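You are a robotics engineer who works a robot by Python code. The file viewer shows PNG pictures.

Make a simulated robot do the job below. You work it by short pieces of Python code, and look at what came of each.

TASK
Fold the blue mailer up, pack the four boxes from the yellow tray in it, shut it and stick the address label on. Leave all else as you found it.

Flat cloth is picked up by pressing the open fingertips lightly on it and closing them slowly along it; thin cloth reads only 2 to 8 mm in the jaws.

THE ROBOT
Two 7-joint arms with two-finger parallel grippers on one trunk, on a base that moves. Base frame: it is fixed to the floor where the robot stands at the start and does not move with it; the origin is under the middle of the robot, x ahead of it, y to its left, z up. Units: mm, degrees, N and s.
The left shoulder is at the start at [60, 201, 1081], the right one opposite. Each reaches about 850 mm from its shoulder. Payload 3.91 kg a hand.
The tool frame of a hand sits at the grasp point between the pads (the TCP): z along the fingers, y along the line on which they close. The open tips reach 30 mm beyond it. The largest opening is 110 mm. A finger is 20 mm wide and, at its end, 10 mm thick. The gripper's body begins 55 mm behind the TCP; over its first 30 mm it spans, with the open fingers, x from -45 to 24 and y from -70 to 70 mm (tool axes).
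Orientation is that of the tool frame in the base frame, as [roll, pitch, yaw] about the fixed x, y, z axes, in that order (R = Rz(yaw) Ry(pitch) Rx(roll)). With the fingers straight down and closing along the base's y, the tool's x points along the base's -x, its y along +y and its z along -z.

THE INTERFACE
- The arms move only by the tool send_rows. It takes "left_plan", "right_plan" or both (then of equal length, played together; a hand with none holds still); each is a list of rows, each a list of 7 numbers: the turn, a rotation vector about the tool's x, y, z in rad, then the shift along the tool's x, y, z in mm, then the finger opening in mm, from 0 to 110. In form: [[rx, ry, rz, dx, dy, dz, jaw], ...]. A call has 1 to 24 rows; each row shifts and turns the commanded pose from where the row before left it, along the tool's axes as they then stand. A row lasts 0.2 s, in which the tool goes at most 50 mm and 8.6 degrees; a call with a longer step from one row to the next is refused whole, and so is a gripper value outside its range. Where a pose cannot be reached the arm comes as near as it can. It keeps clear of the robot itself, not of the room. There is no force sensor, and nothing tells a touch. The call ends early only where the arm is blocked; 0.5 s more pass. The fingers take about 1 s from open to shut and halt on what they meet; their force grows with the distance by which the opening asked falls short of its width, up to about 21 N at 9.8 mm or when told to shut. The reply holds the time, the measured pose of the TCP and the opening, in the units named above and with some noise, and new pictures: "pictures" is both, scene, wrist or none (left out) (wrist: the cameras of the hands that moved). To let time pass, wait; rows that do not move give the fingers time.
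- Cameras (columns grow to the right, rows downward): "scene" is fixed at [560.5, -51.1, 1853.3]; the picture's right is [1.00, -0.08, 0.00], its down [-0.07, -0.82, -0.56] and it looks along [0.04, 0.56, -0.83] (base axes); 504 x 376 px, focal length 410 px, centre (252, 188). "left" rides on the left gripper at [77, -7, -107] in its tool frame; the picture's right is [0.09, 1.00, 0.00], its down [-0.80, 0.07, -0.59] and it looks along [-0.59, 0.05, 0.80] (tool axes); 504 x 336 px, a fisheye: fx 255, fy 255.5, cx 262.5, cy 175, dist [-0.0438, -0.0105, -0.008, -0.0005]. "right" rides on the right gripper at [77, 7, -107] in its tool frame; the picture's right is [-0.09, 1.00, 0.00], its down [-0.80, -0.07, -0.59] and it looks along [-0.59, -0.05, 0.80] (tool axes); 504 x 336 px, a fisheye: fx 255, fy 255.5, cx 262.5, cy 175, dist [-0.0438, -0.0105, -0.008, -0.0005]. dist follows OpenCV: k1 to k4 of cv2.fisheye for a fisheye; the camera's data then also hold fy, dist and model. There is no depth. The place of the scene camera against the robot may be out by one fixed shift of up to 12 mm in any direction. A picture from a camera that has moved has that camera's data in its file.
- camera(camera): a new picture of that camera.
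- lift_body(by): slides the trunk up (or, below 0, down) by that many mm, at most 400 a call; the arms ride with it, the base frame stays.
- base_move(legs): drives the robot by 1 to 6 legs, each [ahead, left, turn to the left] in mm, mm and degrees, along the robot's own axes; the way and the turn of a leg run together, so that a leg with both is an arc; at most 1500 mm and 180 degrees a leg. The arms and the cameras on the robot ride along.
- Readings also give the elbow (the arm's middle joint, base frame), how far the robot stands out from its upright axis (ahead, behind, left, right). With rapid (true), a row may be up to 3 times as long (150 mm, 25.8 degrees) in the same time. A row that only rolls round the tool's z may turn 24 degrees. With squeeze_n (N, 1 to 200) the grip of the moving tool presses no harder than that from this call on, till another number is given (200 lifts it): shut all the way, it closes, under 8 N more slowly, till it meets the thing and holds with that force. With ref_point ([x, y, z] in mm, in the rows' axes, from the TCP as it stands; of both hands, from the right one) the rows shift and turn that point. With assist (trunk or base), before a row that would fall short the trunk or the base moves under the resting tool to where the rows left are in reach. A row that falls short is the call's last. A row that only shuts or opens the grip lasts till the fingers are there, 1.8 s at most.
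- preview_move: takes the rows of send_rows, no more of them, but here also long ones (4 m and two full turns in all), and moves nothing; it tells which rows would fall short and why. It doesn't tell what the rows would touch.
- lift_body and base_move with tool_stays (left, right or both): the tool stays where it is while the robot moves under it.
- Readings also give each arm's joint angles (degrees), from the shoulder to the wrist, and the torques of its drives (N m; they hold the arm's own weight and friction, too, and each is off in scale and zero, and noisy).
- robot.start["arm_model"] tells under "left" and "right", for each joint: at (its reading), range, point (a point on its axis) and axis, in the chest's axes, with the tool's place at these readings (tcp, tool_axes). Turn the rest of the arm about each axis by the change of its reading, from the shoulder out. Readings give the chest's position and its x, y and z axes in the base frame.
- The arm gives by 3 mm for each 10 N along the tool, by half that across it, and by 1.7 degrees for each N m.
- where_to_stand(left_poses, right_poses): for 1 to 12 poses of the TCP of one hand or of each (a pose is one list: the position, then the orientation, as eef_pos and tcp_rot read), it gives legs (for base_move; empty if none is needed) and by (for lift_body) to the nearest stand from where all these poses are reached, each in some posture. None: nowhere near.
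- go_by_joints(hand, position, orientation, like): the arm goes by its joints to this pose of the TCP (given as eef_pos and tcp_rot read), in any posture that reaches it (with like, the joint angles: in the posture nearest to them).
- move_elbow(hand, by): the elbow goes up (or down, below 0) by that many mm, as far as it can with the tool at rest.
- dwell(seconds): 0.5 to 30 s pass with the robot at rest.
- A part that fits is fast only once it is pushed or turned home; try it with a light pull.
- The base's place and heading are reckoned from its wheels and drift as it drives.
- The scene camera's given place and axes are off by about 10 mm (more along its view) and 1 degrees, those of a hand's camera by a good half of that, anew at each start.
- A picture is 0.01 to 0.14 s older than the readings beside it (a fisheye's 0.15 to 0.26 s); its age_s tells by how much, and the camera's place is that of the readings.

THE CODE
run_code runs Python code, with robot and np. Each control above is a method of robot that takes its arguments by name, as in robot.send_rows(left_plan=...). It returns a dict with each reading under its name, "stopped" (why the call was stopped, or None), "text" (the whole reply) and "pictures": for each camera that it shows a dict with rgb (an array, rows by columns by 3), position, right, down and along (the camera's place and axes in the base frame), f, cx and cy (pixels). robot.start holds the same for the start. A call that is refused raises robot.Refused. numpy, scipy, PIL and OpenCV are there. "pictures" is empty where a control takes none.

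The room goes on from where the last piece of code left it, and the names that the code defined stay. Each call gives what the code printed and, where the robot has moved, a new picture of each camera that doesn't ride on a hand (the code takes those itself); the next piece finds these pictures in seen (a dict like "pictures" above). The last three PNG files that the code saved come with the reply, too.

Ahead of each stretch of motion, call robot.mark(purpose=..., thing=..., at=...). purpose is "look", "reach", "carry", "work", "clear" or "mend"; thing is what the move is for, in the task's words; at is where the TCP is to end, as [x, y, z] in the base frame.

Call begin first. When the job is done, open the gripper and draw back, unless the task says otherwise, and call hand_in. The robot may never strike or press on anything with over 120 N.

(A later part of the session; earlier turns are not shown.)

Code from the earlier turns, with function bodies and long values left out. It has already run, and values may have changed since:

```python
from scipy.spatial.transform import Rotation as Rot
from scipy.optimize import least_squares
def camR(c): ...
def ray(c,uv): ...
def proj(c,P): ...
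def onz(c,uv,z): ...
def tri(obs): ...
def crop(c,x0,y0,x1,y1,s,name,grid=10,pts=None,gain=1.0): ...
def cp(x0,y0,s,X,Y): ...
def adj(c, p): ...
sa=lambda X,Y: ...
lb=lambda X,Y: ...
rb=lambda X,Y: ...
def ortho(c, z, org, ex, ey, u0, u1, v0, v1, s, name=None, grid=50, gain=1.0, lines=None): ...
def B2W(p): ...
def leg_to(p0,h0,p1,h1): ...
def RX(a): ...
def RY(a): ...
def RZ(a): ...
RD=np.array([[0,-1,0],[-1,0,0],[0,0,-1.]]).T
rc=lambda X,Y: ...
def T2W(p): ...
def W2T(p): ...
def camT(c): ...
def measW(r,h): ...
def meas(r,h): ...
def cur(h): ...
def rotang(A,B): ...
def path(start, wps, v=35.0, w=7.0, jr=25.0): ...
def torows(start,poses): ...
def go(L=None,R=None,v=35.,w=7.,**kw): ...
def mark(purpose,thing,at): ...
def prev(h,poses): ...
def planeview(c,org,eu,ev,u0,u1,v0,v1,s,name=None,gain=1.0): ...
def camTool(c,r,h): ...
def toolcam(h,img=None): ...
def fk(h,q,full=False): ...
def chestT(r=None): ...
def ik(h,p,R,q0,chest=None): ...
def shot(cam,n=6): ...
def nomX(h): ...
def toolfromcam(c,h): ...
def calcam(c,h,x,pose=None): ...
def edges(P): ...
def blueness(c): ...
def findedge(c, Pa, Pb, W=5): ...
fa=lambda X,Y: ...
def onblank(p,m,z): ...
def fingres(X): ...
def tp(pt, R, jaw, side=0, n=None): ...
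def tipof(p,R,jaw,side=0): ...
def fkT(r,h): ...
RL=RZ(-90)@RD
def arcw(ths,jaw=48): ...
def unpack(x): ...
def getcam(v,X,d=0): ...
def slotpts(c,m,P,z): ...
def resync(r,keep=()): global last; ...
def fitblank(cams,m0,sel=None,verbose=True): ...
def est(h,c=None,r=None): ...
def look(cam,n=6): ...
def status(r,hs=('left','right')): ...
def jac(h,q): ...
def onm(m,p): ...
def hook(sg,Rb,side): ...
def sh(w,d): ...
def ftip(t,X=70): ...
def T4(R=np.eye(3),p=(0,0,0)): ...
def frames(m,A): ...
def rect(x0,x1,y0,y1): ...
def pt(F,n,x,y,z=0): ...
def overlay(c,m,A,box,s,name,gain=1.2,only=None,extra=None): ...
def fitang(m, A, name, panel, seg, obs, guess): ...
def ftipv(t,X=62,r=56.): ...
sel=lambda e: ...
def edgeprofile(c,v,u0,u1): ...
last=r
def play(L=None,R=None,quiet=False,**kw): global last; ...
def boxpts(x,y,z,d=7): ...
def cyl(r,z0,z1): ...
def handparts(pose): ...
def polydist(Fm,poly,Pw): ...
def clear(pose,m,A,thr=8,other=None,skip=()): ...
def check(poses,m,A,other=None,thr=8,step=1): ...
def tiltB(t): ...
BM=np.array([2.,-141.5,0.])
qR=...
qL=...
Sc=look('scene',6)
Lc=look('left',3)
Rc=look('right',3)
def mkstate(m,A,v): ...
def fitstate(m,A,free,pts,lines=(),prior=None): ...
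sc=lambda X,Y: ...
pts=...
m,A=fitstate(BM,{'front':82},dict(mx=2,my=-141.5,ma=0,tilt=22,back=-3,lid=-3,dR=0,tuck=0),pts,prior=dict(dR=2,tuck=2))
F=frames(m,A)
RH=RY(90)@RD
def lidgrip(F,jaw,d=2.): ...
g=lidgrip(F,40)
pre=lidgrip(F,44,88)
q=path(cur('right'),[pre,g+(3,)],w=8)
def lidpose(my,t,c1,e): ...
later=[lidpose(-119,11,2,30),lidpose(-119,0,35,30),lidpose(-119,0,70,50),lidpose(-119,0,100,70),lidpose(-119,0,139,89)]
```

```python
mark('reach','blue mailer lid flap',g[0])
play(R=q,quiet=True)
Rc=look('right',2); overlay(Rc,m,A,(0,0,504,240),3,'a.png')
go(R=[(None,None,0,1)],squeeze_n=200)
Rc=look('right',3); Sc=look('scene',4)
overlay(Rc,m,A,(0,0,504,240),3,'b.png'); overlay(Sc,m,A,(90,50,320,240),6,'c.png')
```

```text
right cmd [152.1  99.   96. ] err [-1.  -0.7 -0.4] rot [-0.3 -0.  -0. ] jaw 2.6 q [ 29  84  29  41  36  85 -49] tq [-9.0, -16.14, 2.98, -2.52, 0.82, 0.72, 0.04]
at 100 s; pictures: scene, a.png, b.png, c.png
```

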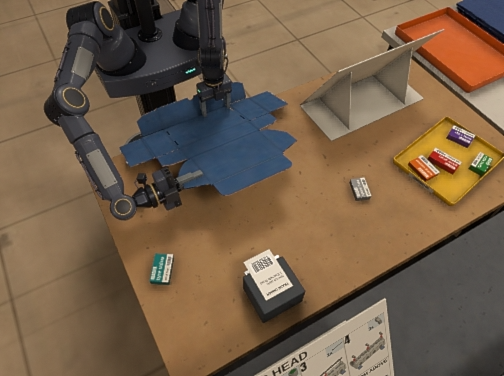

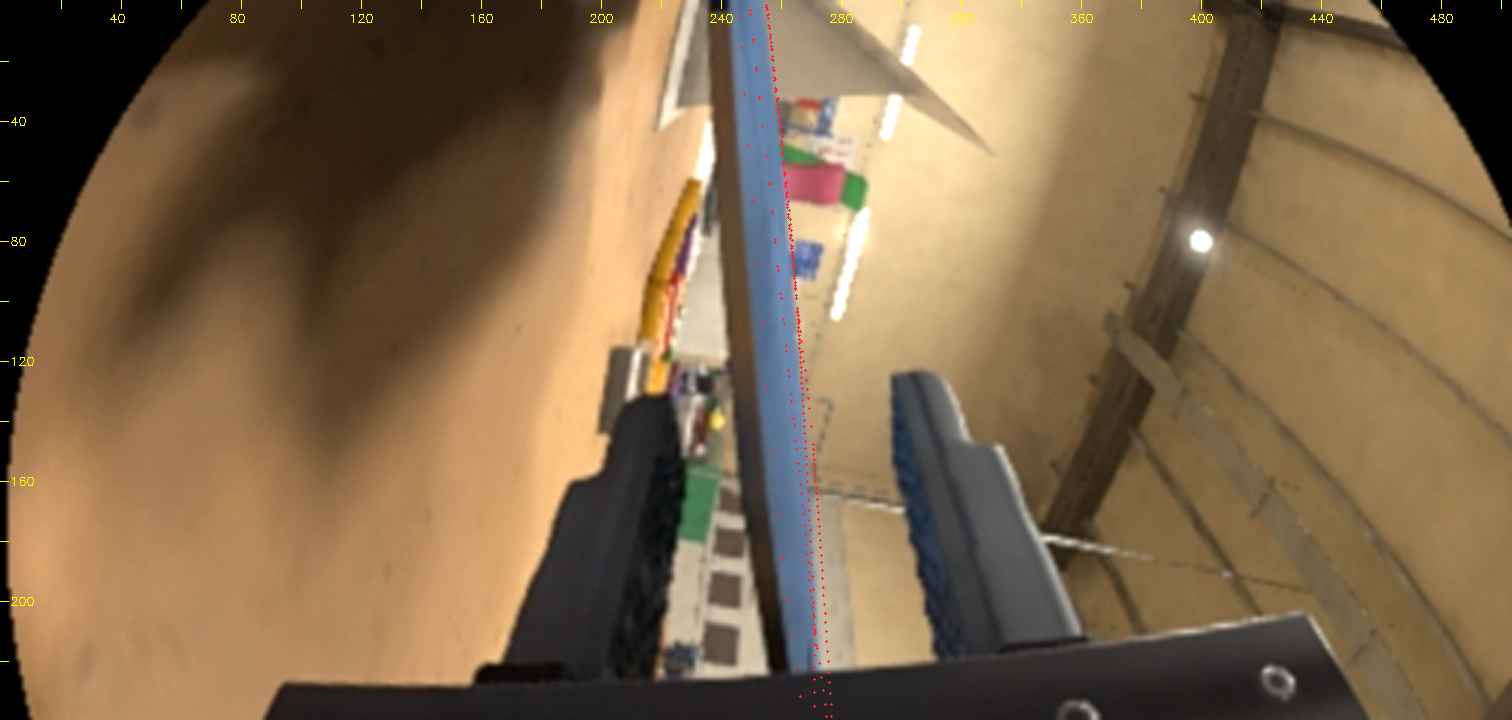

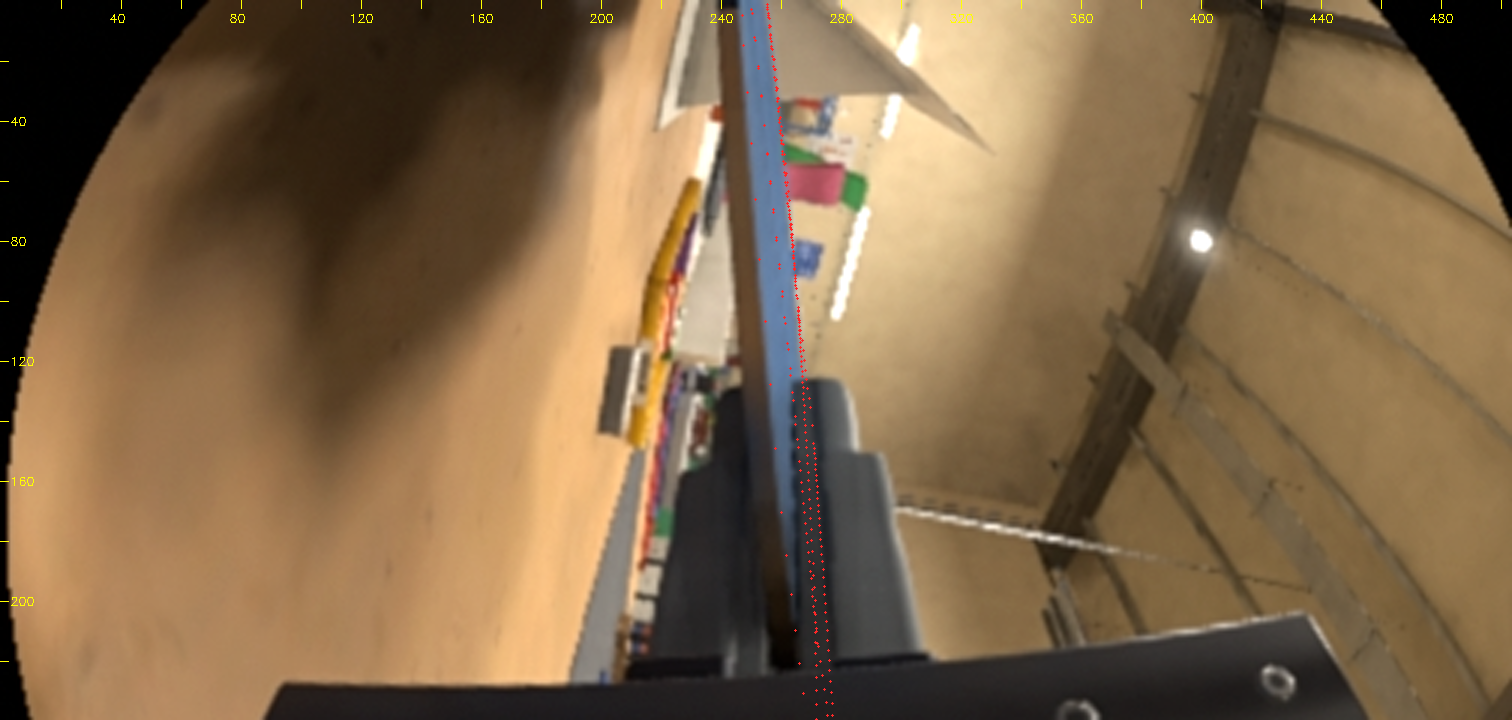

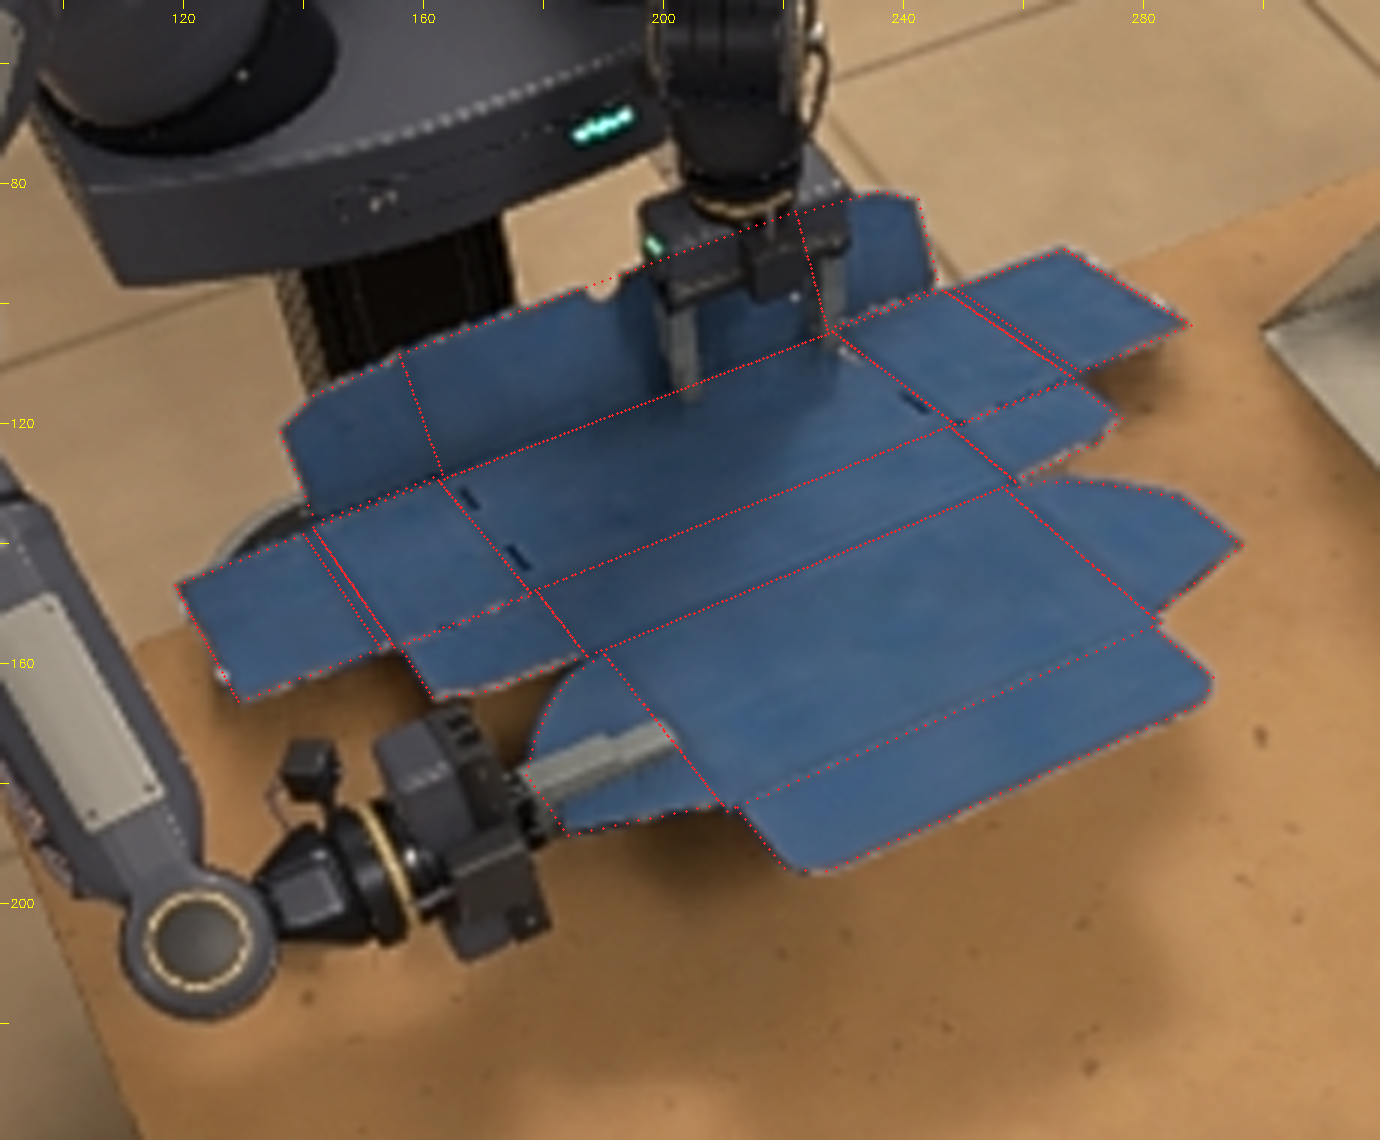

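```python
def edgepose(ptc,R,jaw,ex=10,n=None):
    p=np.array(ptc,float)-R@np.array([ex,0,30.]); return (p,R,jaw) if n is None else (p,R,jaw,n)
g0=cur('right'); gm=lidgrip(frames(m,A),0); doff=g0[0]-gm[0]
RHo=RX(25)@RD
st=[(-141.7,21.4,-3,18),(-141.7,21.4,-3,18),(-136,19,-1,18.5),(-130,17,1.5,19),(-124,15,4,19.5),(-119,13,7,20),(-119,13,7,20),(-119,13,7,20),(-119,9,19.5,20),(-119,5,31.5,20),(-119,1.5,42,20),(-119,0,47,21)]
qR=[lidpose(*s_)[0] for s_ in st]
qL=path(cur('left'),[edgepose([-68,-208,26],RX(5)@RD,80,10,1),edgepose([-68,-165,34],RX(16)@RD,80,10,2),edgepose([-68,-130,26],RHo,80,10,3),edgepose([-68,-128,14],RHo,80,10,2)])
qL+=[edgepose([-68,-127.5,z_],RHo,80) for z_ in(7.5,3,-1.5,-5)]
print(len(qL),len(qR)); 
for i,s_ in enumerate(st):
    _,m_,A_=lidpose(*s_); print(i,qR[i][0],clear(qL[i],m_,A_,6),clear(qR[i],m_,A_,6,skip=[('f+','dR'),('f-','dR'),('f+','lid'),('f-','lid')]))
prev('left',qL)
mark('work','blue mailer back wall',qR[-1][0])
play(qL,qR)
_,m,A=lidpose(*st[-1])
Rc=look('right',2); Sc=look('scene',4); Lc=look('left',2)
overlay(Lc,m,A,(0,0,504,240),3,'a.png'); overlay(Rc,m,A,(0,0,504,240),3,'b.png'); overlay(Sc,m,A,(90,50,320,240),6,'c.png')
```

```text
12 12
0 [150.7  99.7  96.2] [] []
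1 [150.7  99.7  96.2] [] []
2 [150.7 106.7  94.1] [] []
3 [150.7 113.3  93.5] [] []
4 [150.7 119.8  92.5] [] []
5 [150.7 125.1  91.5] [] []
6 [150.7 125.1  91.5] [] []
7 [150.7 125.1  91.5] ['f+-base 2', 'f--base 2'] []
8 [150.7 122.4  92.7] ['f+-base 0', 'f--base 0'] []
9 [150.7 118.   92.6] ['f+-base 0', 'f--base 0'] []
10 [150.7 112.6  91.7] ['f+-base 0', 'f+-TABLE -2', 'f--base 0', 'f--TABLE -2'] []
11 [150.7 108.8  93.2] ['f+-base 0', 'f+-TABLE -5', 'f--base 0', 'f--TABLE -5'] []
left preview: every row is in reach
left cmd [ -68.  -131.1   26.4] err [0.6 2.5 6.5] rot [ 0.5 -0.  -0.6] jaw 80.0 q [-53  60 -37 128  -7 -14  37] tq [-1.79, -4.94, 1.41, 0.61, -0.12, 1.09, 0.28]
right cmd [150.7 108.8  93.2] err [ 1.3  1.6 -0.9] rot [ 0.8 -0.1 -0.6] jaw 5.3 q [ 28  87  30  36  35  87 -51] tq [-12.48, -15.37, 3.28, -0.94, 0.93, 2.24, 0.71]
at 102 s; pictures: scene, a.png, b.png, c.png
```

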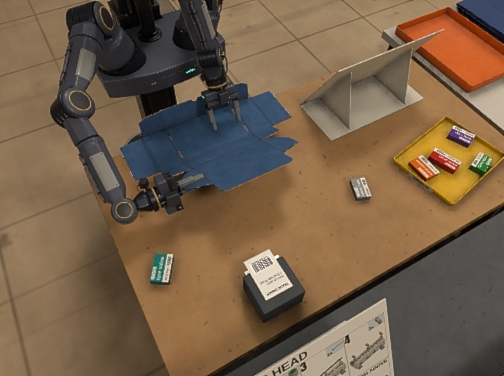

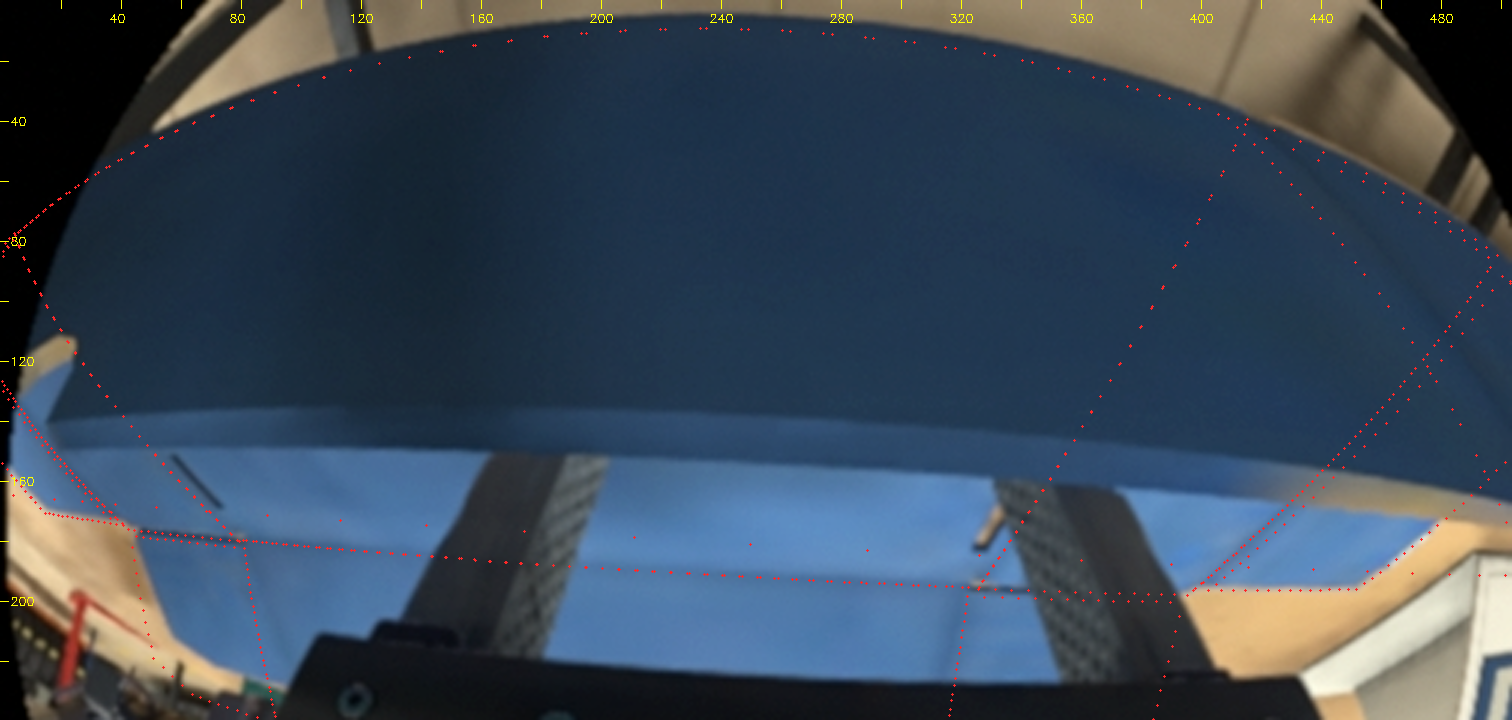

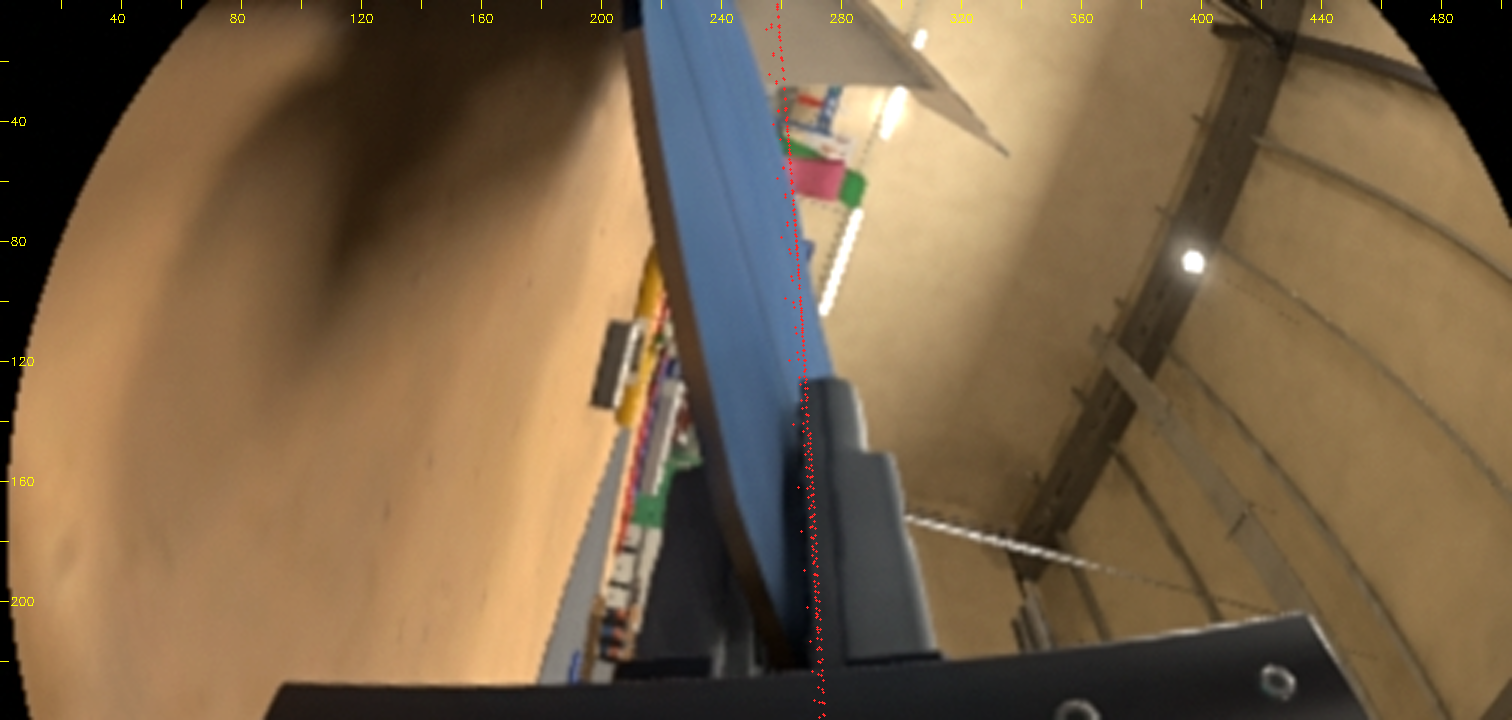

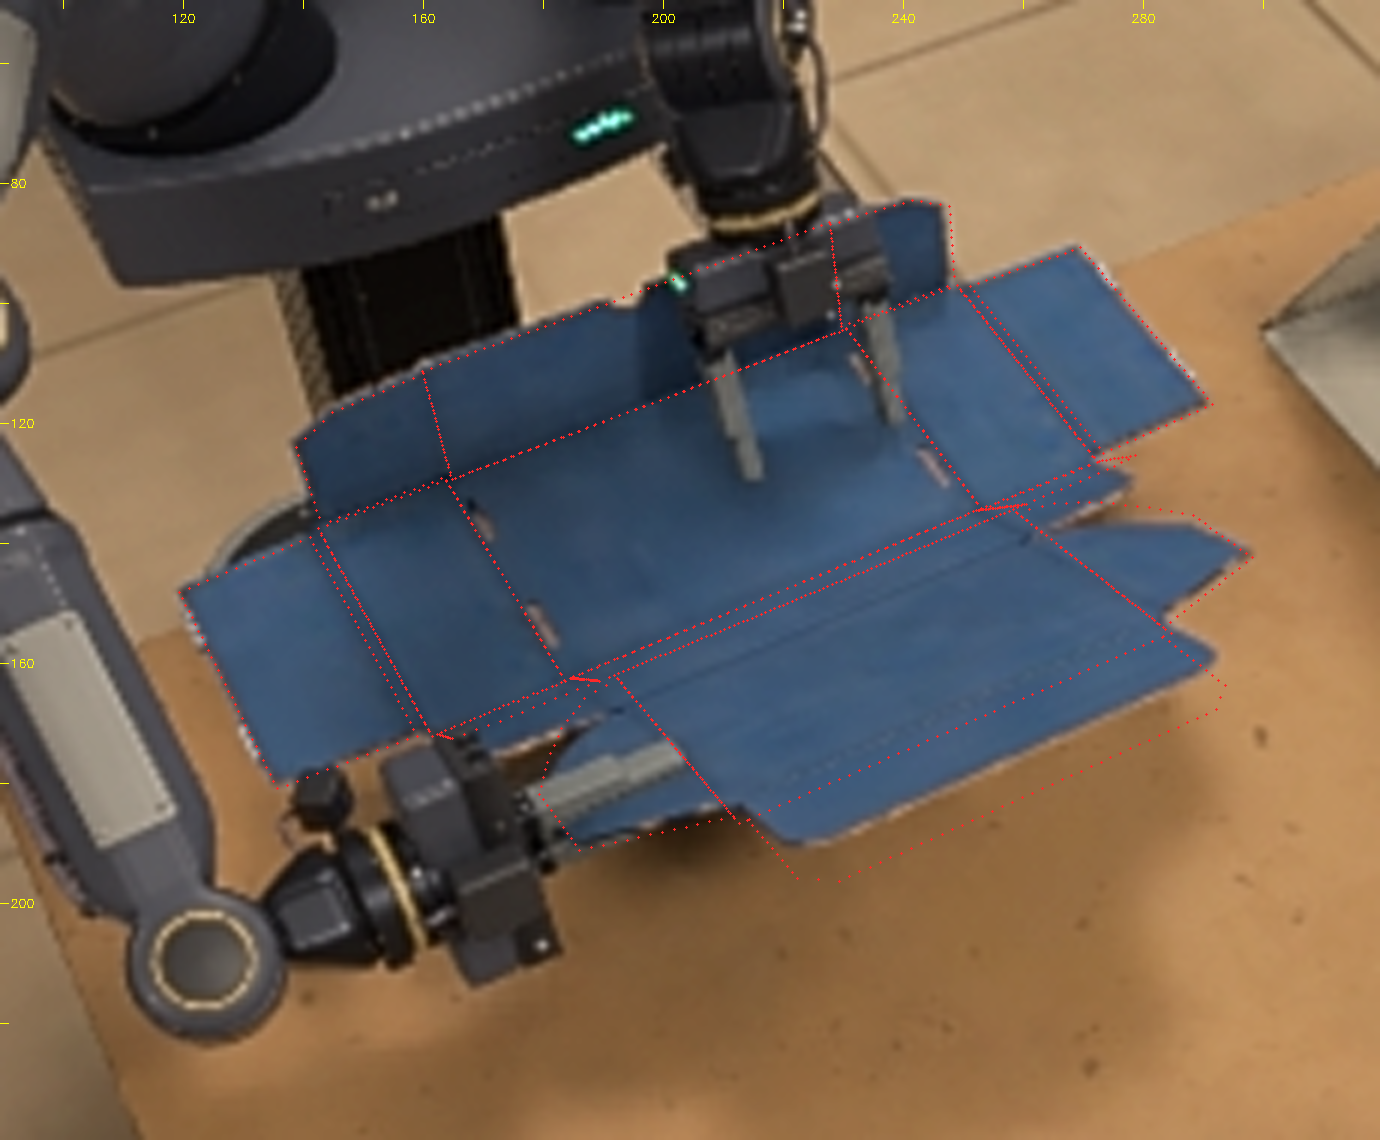

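```python
pts=[(Sc,sc(1247,552),'dL',(67.6,129)),(Sc,sc(1190,525),'dL',(67.6,73)),(Sc,sc(1163,620),'dL',(0,153)),(Sc,sc(1216,655),'tuck',(-112,55)),(Sc,sc(810,845),'tuck',(98,69)),(Sc,sc(1131,481),'eBL',(77,58)),(Sc,sc(1027,537),'lid',(-116,2)),
(Sc,sc(180,591),'iR',(76,-75)),(Sc,sc(277,785),'iR',(76,75)),(Sc,sc(1080,247),'iL',(76,-75)),(Sc,sc(1209,403),'iL',(76,75)),(Sc,sc(578,838),'dR',(67.6,129))]
m,A=fitstate(BM,{'front':82},dict(mx=2,my=-119,ma=0,back=33,lid=-3,dR=0,dL=0,tuck=0),pts,prior=dict(dR=2,dL=2,tuck=2))
F=frames(m,A); pe,Re=est('right'); print((np.linalg.inv(F['dR'])@np.r_[tipof(pe,Re,0),1])[:3], np.degrees(Rot.from_matrix(Re@RH.T).as_rotvec()))
overlay(Rc,m,A,(0,0,504,240),3,'b.png'); overlay(Sc,m,A,(90,50,320,240),6,'c.png')
```

```text
{'mx': 3.3, 'my': -121.5, 'ma': -0.4, 'back': 34.1, 'lid': -4.0, 'dR': 0.9, 'dL': 1.0, 'tuck': 1.1} rms 1.05 max 2.9
[  0.9 100.4  -3.9] [21.8 -0.2 -0.6]
at 102 s; pictures: b.png, c.png
```

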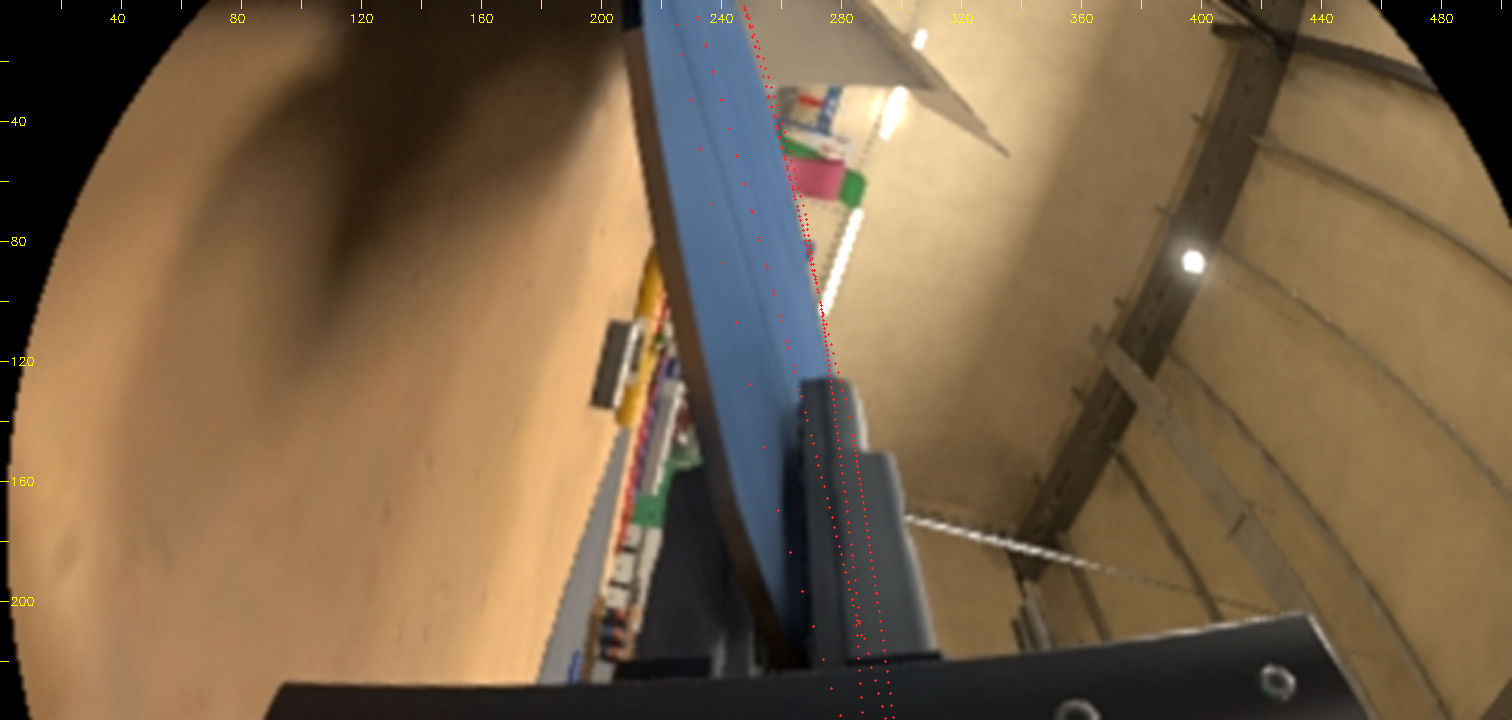

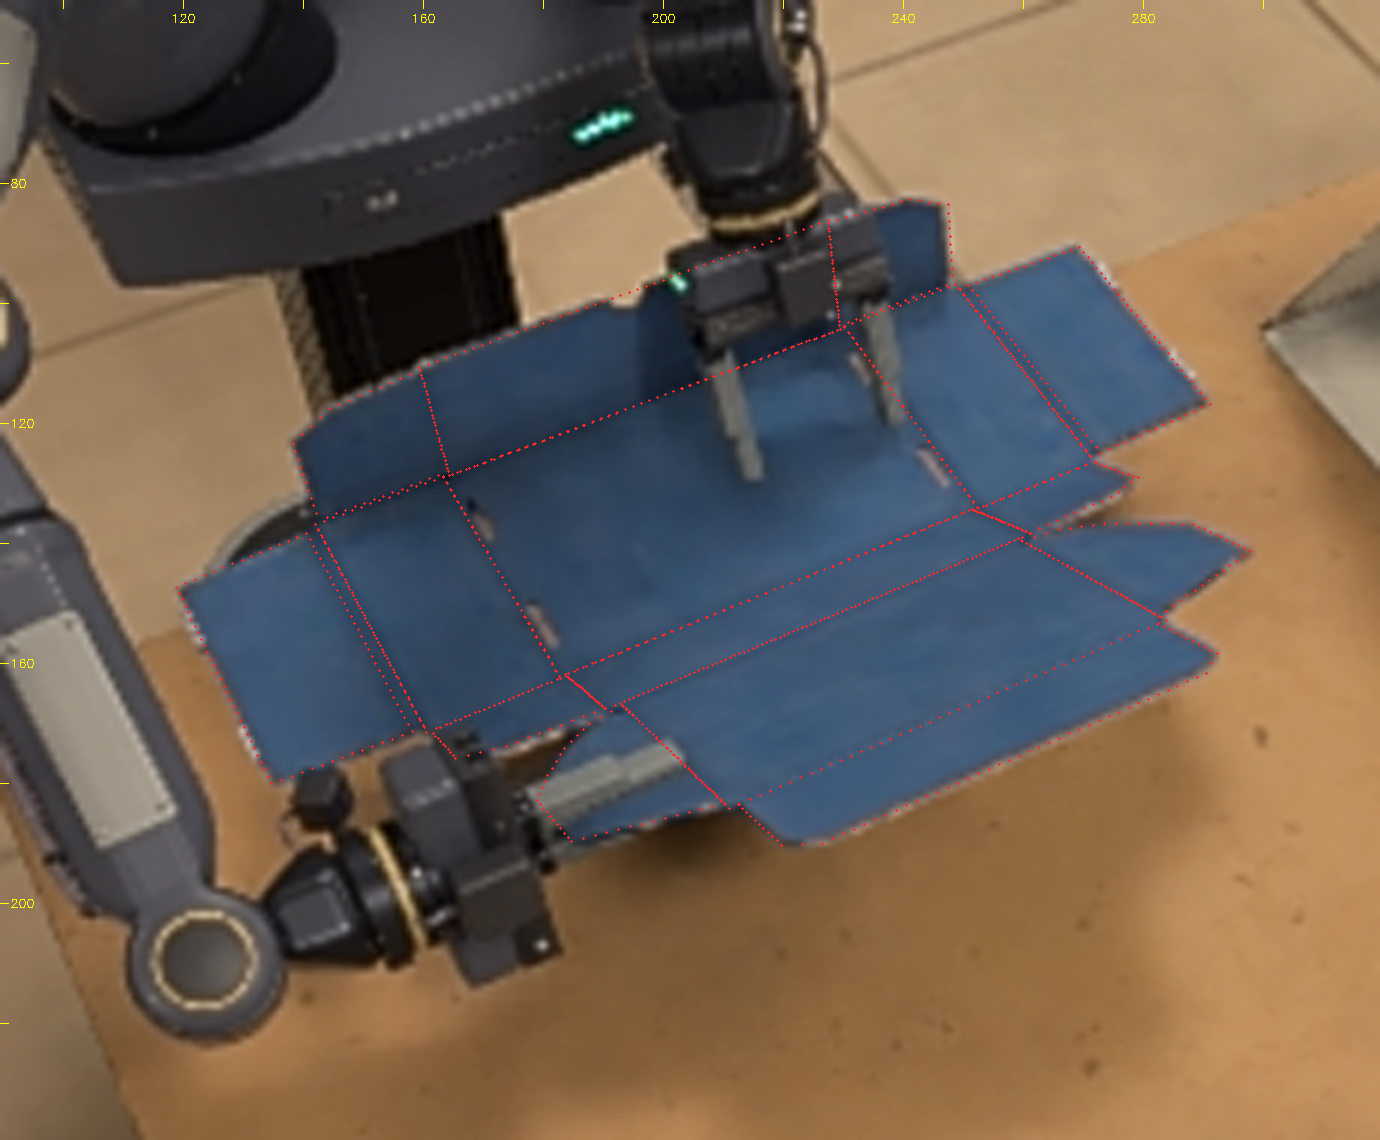

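```python
def lidgrip(F,jaw,d=-10.): return tp(pt(F,'lid',116.3+d,100.5,-1.3),F['lid'][:3,:3]@RH,jaw)
m=np.array([3.0,-121.,-0.3])
def lidst(c1,c2=0): return {'front':82,'back':c1,'lid':c2}
g1=lidgrip(frames(m,lidst(32,0)),9,1); g2=lidgrip(frames(m,lidst(33,0)),9)
qR=path(cur('right'),[g1+(2,),g2+(1,)])
mark('work','blue mailer back wall',g2[0])
play(R=qR,quiet=True); go(R=[(None,None,0,1)])
qL=path(cur('left'),[edgepose([-68,-126,22],RHo,80,10,1),tp([-150,-112,30],RZ(-35)@RX(6)@RD,95),tp([-238,-106,26],RL,108),tp([-238,-106,8],RL,108,0,1),tp([-238,-106,-8.5],RL,108,0,2)],w=8.2)
check(qL,m,lidst(33),thr=10); prev('left',qL)
for c1 in(60,90,115,139): print(c1,clear(qL[-1],m,lidst(c1),12),clear(lidgrip(frames(m,lidst(c1)),0),m,lidst(c1),12,skip=[('f+','dR'),('f-','dR'),('f+','lid'),('f-','lid')]))
prev('right',[lidgrip(frames(m,lidst(c1)),0) for c1 in range(40,141,8)])
```

```text
right cmd [140.5 108.3  97.6] err [ 0.2  0.  -1.7] rot [ 0.4 -0.1 -0.3] jaw 2.6 q [ 28  86  31  39  34  85 -62] tq [-10.59, -16.63, 3.74, -1.19, 1.13, 1.53, 0.39]
13 ['f+-iL 6', 'f--iL 6']
14 ['f+-iL 0', 'f+-TABLE -0', 'f--iL 0', 'f--TABLE -0']
15 ['f+-iL 0', 'f+-TABLE -8', 'f--iL 0', 'f--TABLE -8']
left preview: every row is in reach
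60 ['f+-iL 0', 'f+-TABLE -8', 'f--iL 0', 'f--TABLE -8'] ['body-dR 7']
90 ['f+-iL 0', 'f+-TABLE -8', 'f--iL 0', 'f--TABLE -8', 'body-eBL 12'] ['body-dR 7']
115 ['f+-iL 0', 'f+-TABLE -8', 'f--iL 0', 'f--TABLE -8', 'wrist-dL 9'] ['body-dR 7']
139 ['f+-iL 0', 'f+-TABLE -8', 'f--iL 0', 'f--TABLE -8', 'body-dL 12'] ['body-eFR 0', 'body-dR 7']
right preview: every row is in reach
at 104 s; pictures: scene
```

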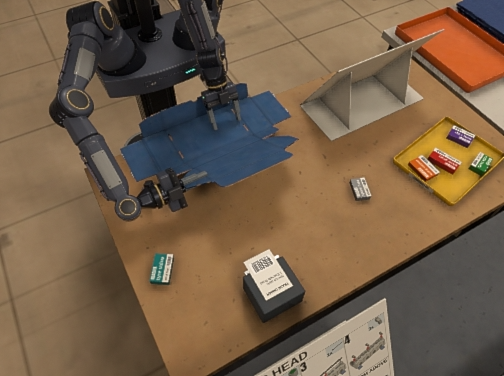

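```python
qL=path(cur('left'),[edgepose([-68,-126,22],RHo,80,10,1),tp([-155,-112,30],RZ(-35)@RX(6)@RD,95),tp([-247,-106,24],RL,108),tp([-247,-106,8],RL,108,0,1),tp([-247,-106,-8.5],RL,108,0,2)],w=8.2)
mark('reach','blue mailer',qL[-1][0])
play(L=qL); status(last,['right'])
Sc=look('scene',6); Lc=look('left',3)
sel2=lambda e:(abs(e[0])>205)
ms=fitblank([Sc],m,sel2); ml=fitblank([Lc],m,sel2)
overlay(Sc,ms,lidst(33),(90,50,320,240),6,'c.png'); overlay(Lc,ms,lidst(33),(0,0,504,240),3,'a.png')
```

```text
left cmd [-247.  -106.    21.5] err [-1.6  2.1 10.4] rot [-0.   0.2 -0.5] jaw 105.4 q [ 17  42   8 109 -48  35 -60] tq [-2.13, -3.75, 0.01, 0.55, 0.18, -0.29, 0.02]
right cmd [140.5 108.3  97.6] err [-1.9 -1.1 -0.4] rot [-0.1 -0.3  0.2] jaw 2.5 q [ 28  86  31  38  34  85 -62] tq [-8.27, -16.65, 3.49, -3.87, 1.33, 0.65, -0.01]
blank [   1.5 -133.6   -1.2] 11 0.66
too few
at 108 s; pictures: scene, c.png, a.png
```

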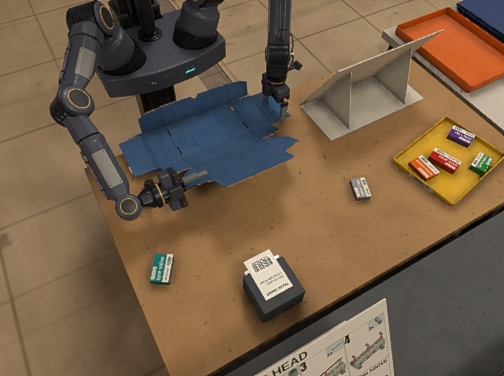

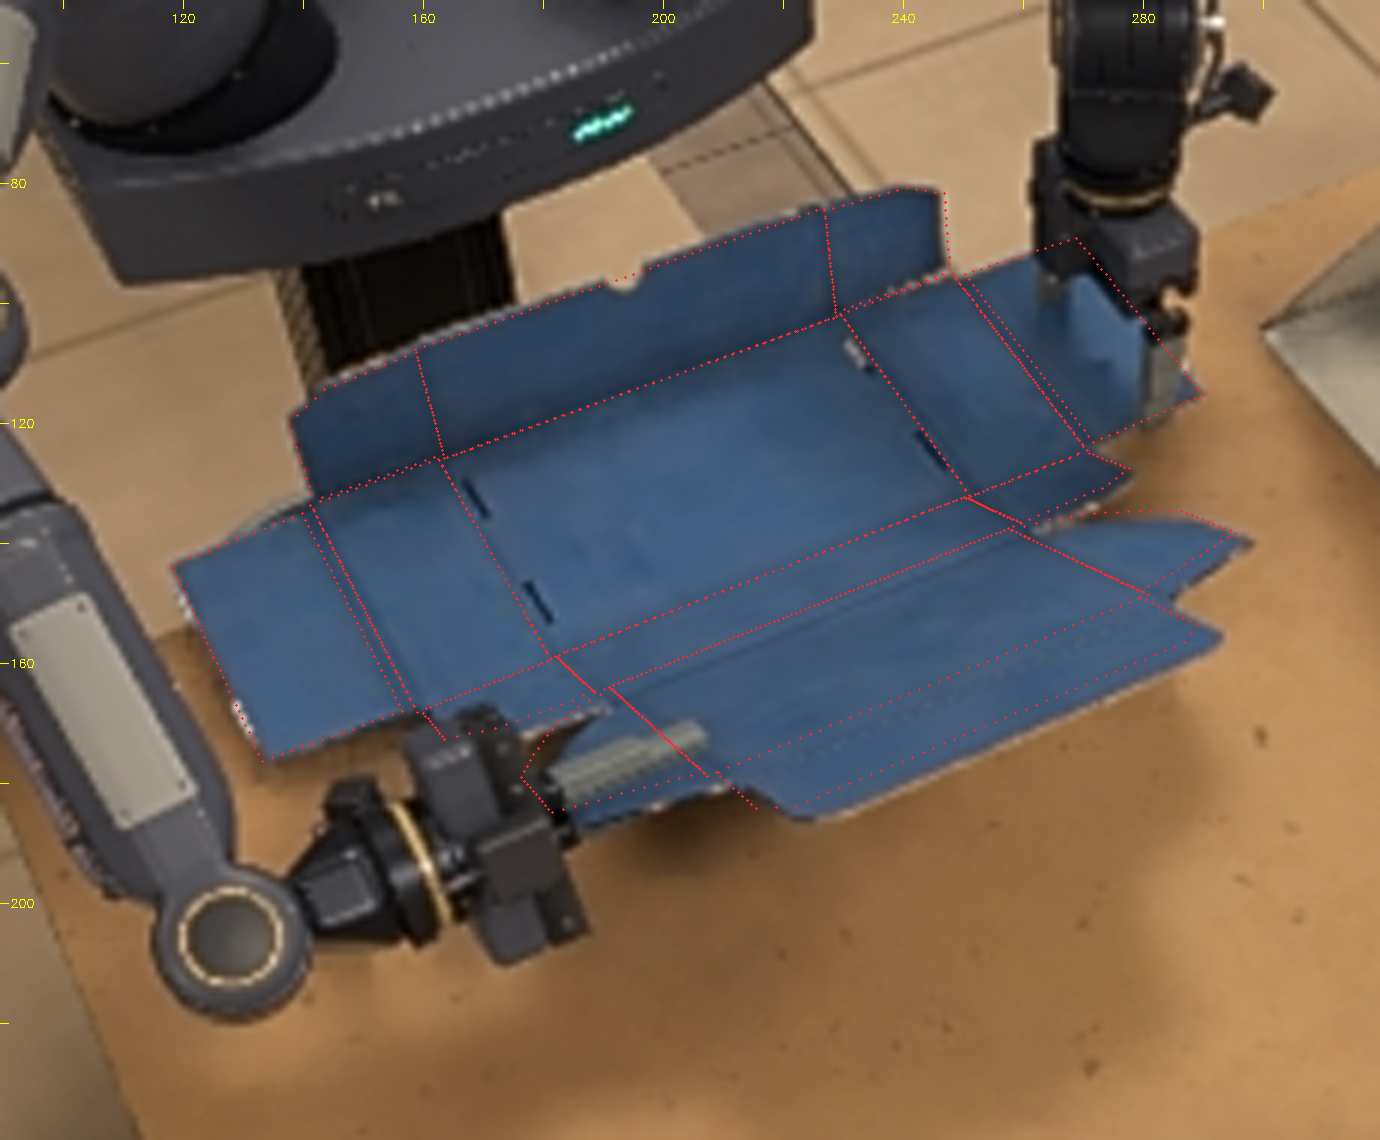

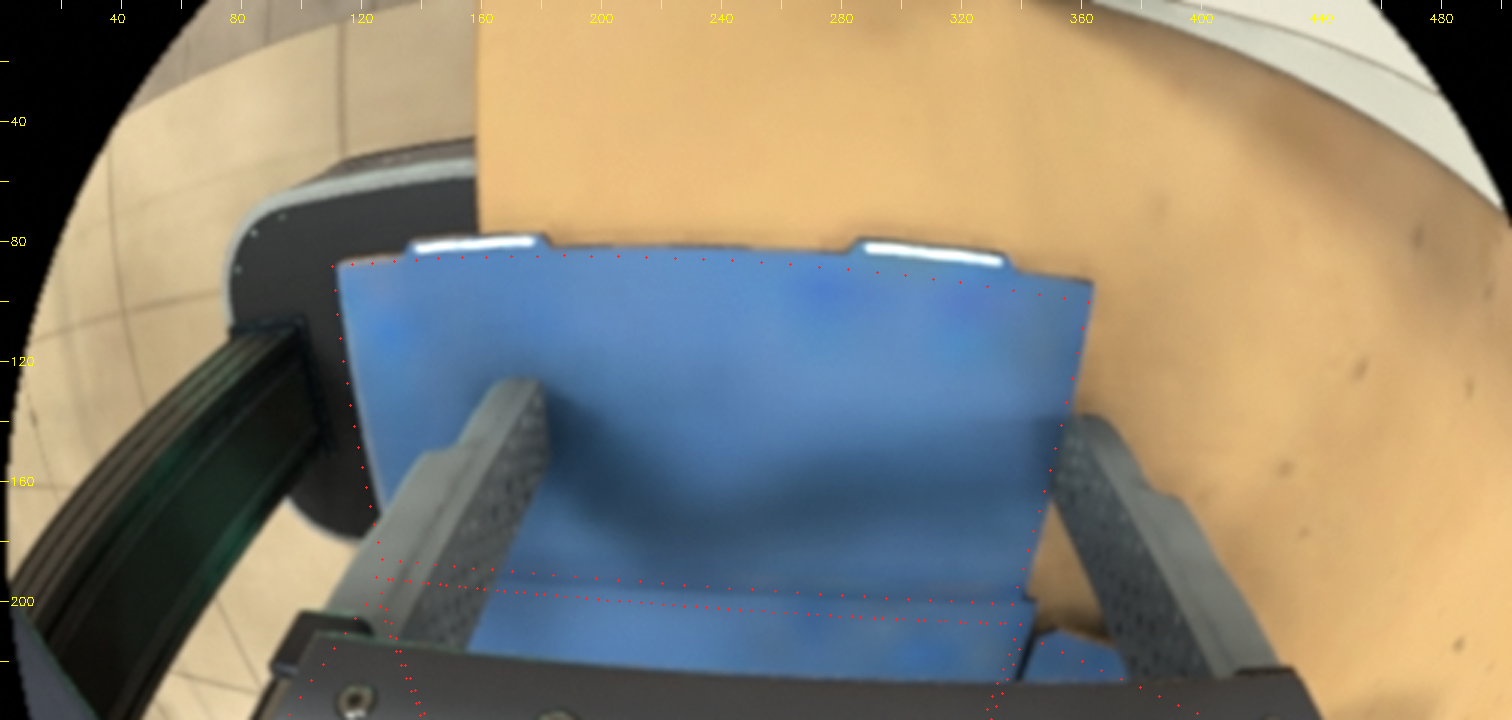

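```python
pts=[(Sc,sc(1253,542),'dL',(67.6,129)),(Sc,sc(1195,513),'dL',(67.6,73)),(Sc,sc(1168,609),'dL',(0,153)),(Sc,sc(1224,636),'tuck',(-112,55)),(Sc,sc(815,820),'tuck',(98,69)),(Sc,sc(1133,473),'eBL',(77,58)),
(Sc,sc(172,566),'iR',(76,-75)),(Sc,sc(260,762),'iR',(76,75)),(Sc,sc(476,499),'base',(121.2,-42.7)),(Sc,sc(538,603),'base',(121.2,42.7)),(Sc,sc(858,355),'base',(-121.2,-42.7)),(Sc,sc(931,450),'base',(-121.2,42.7)),
(Lc,rc(338,263),'iL',(76,-75)),(Lc,rc(1093,282),'iL',(76,75)),(Lc,rc(1024,600),'iL',(0,78))]
m,A=fitstate(BM,{'front':82},dict(mx=2,my=-130,ma=0,tilt=3,back=23,lid=6,oL=0,tuck=0),pts,prior=dict(oL=2,tuck=2))
F=frames(m,A); pe,Re=est('right'); print((np.linalg.inv(F['lid'])@np.r_[tipof(pe,Re,0),1])[:3], np.degrees(Rot.from_matrix(Re@RH.T).as_rotvec()), pt(F,'lid',0,0))
print(pt(F,'iL',40,76),pt(F,'iL',40,-76),tipof(*est('left'),105.4,1))
overlay(Sc,m,A,(90,50,320,240),6,'c.png')
```

```text
{'mx': -0.4, 'my': -131.4, 'ma': -0.5, 'tilt': 2.3, 'back': 25.1, 'lid': 4.1, 'oL': -0.9, 'tuck': 1.2} rms 1.26 max 3.0
[106.7 106.2  -1. ] [32.9 -0.3  0. ] [ 1.  17.1 42.4]
[-249.7  -53.2    5.2] [-251.1 -205.1   -1. ] [-248.3  -51.2    1.8]
at 108 s; pictures: c.png
```

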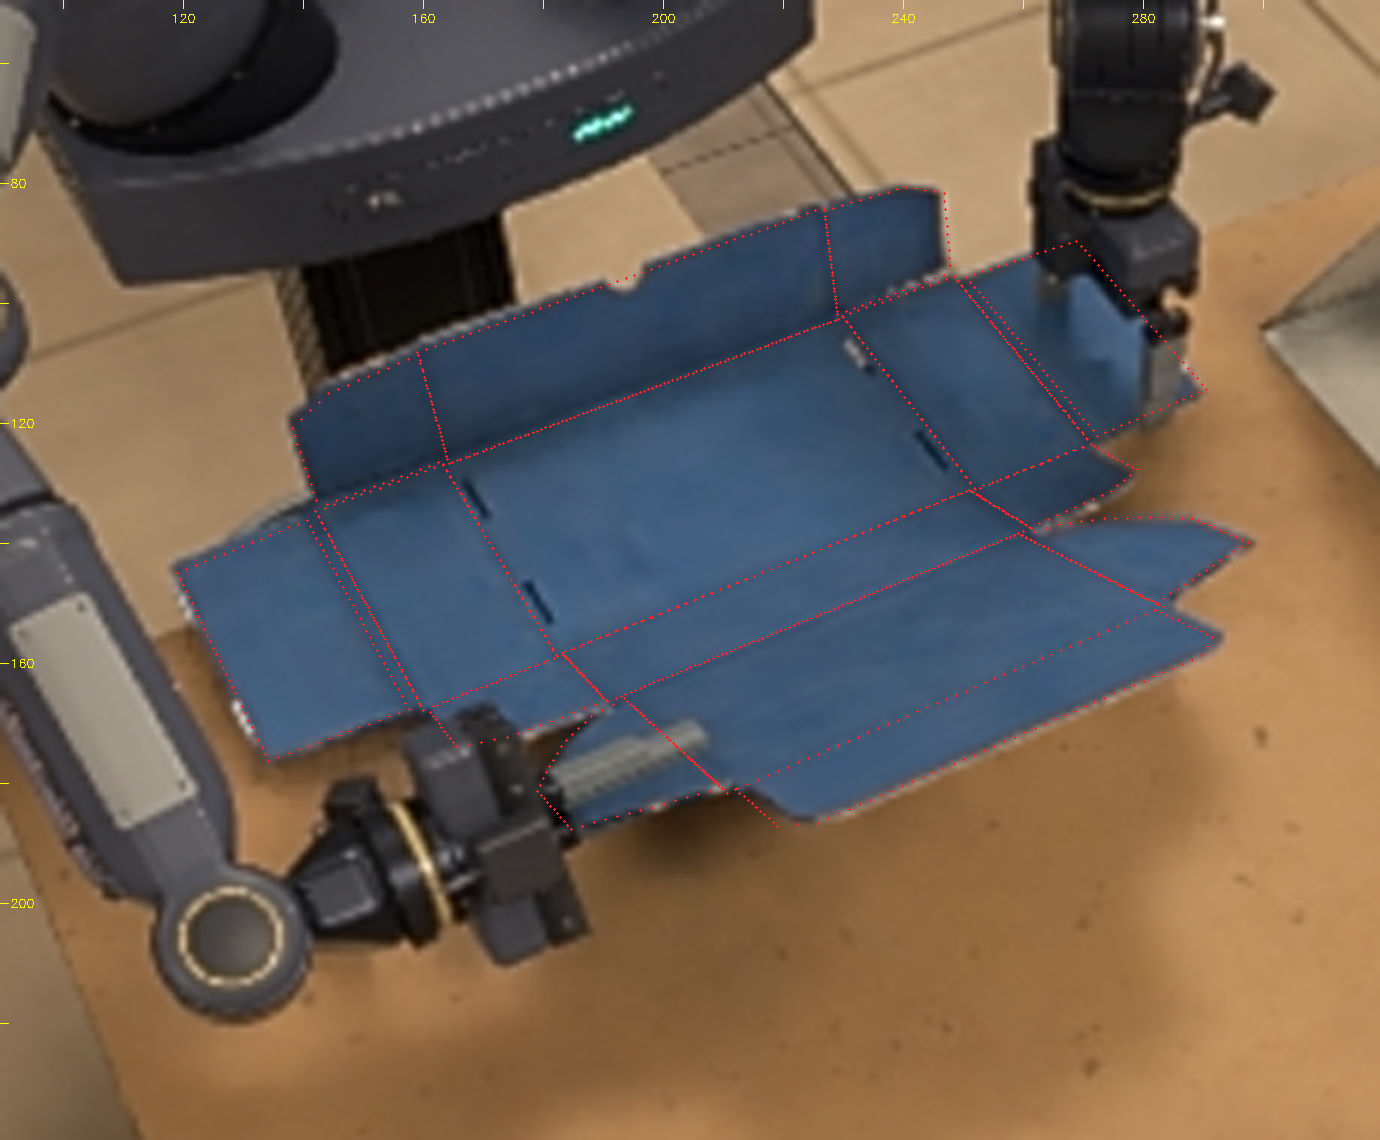

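```python
pr,Rr,_=cur('right')
qL=[tp([-247,-106,6],RL,108),tp([-247,-108,15],RL,92),tp([-247,-109,15],RL,92),tp([-247,-109,15],RL,92),tp([-247,-109,6],RL,92),tp([-247,-109,-1],RL,92),tp([-247,-109,-8],RL,92)]
qR=[(pr,Rr,0),(pr,Rr,0),(pr+[0.5,4,0],Rr,0),(pr+[1,8,0],Rr,0),(pr+[1,8,0],Rr,0),(pr+[1,7,0],Rr,0),(pr+[1,6,0],Rr,0)]
mark('mend','blue mailer',qL[-1][0])
play(qL,qR)
Sc=look('scene',6); Lc=look('left',3)
ms=fitblank([Sc],[0,-123,0],sel2); ml=fitblank([Lc],[0,-123,0],sel2)
overlay(Sc,ms,lidst(31,1),(90,50,320,240),6,'c.png'); overlay(Lc,ms,lidst(31,1),(0,0,504,240),3,'a.png')
```

```text
left cmd [-247. -109.   22.] err [-0.3  2.5 10.3] rot [ 0.1  0.1 -0.5] jaw 91.9 q [ 17  42   8 110 -49  34 -60] tq [-1.63, -3.36, -0.26, 0.89, 0.12, -0.57, 0.07]
right cmd [141.5 114.3  97.6] err [-2.  -0.1  0.1] rot [-0.2 -0.3  0.2] jaw 2.5 q [ 27  87  31  34  34  87 -60] tq [-8.6, -17.45, 3.1, -3.5, 1.34, 0.46, 0.02]
blank [   3.5 -114.5   -3.4] 12 0.69
blank [   1.6 -117.     0.7] 7 0.23
at 110 s; pictures: scene, c.png, a.png
```

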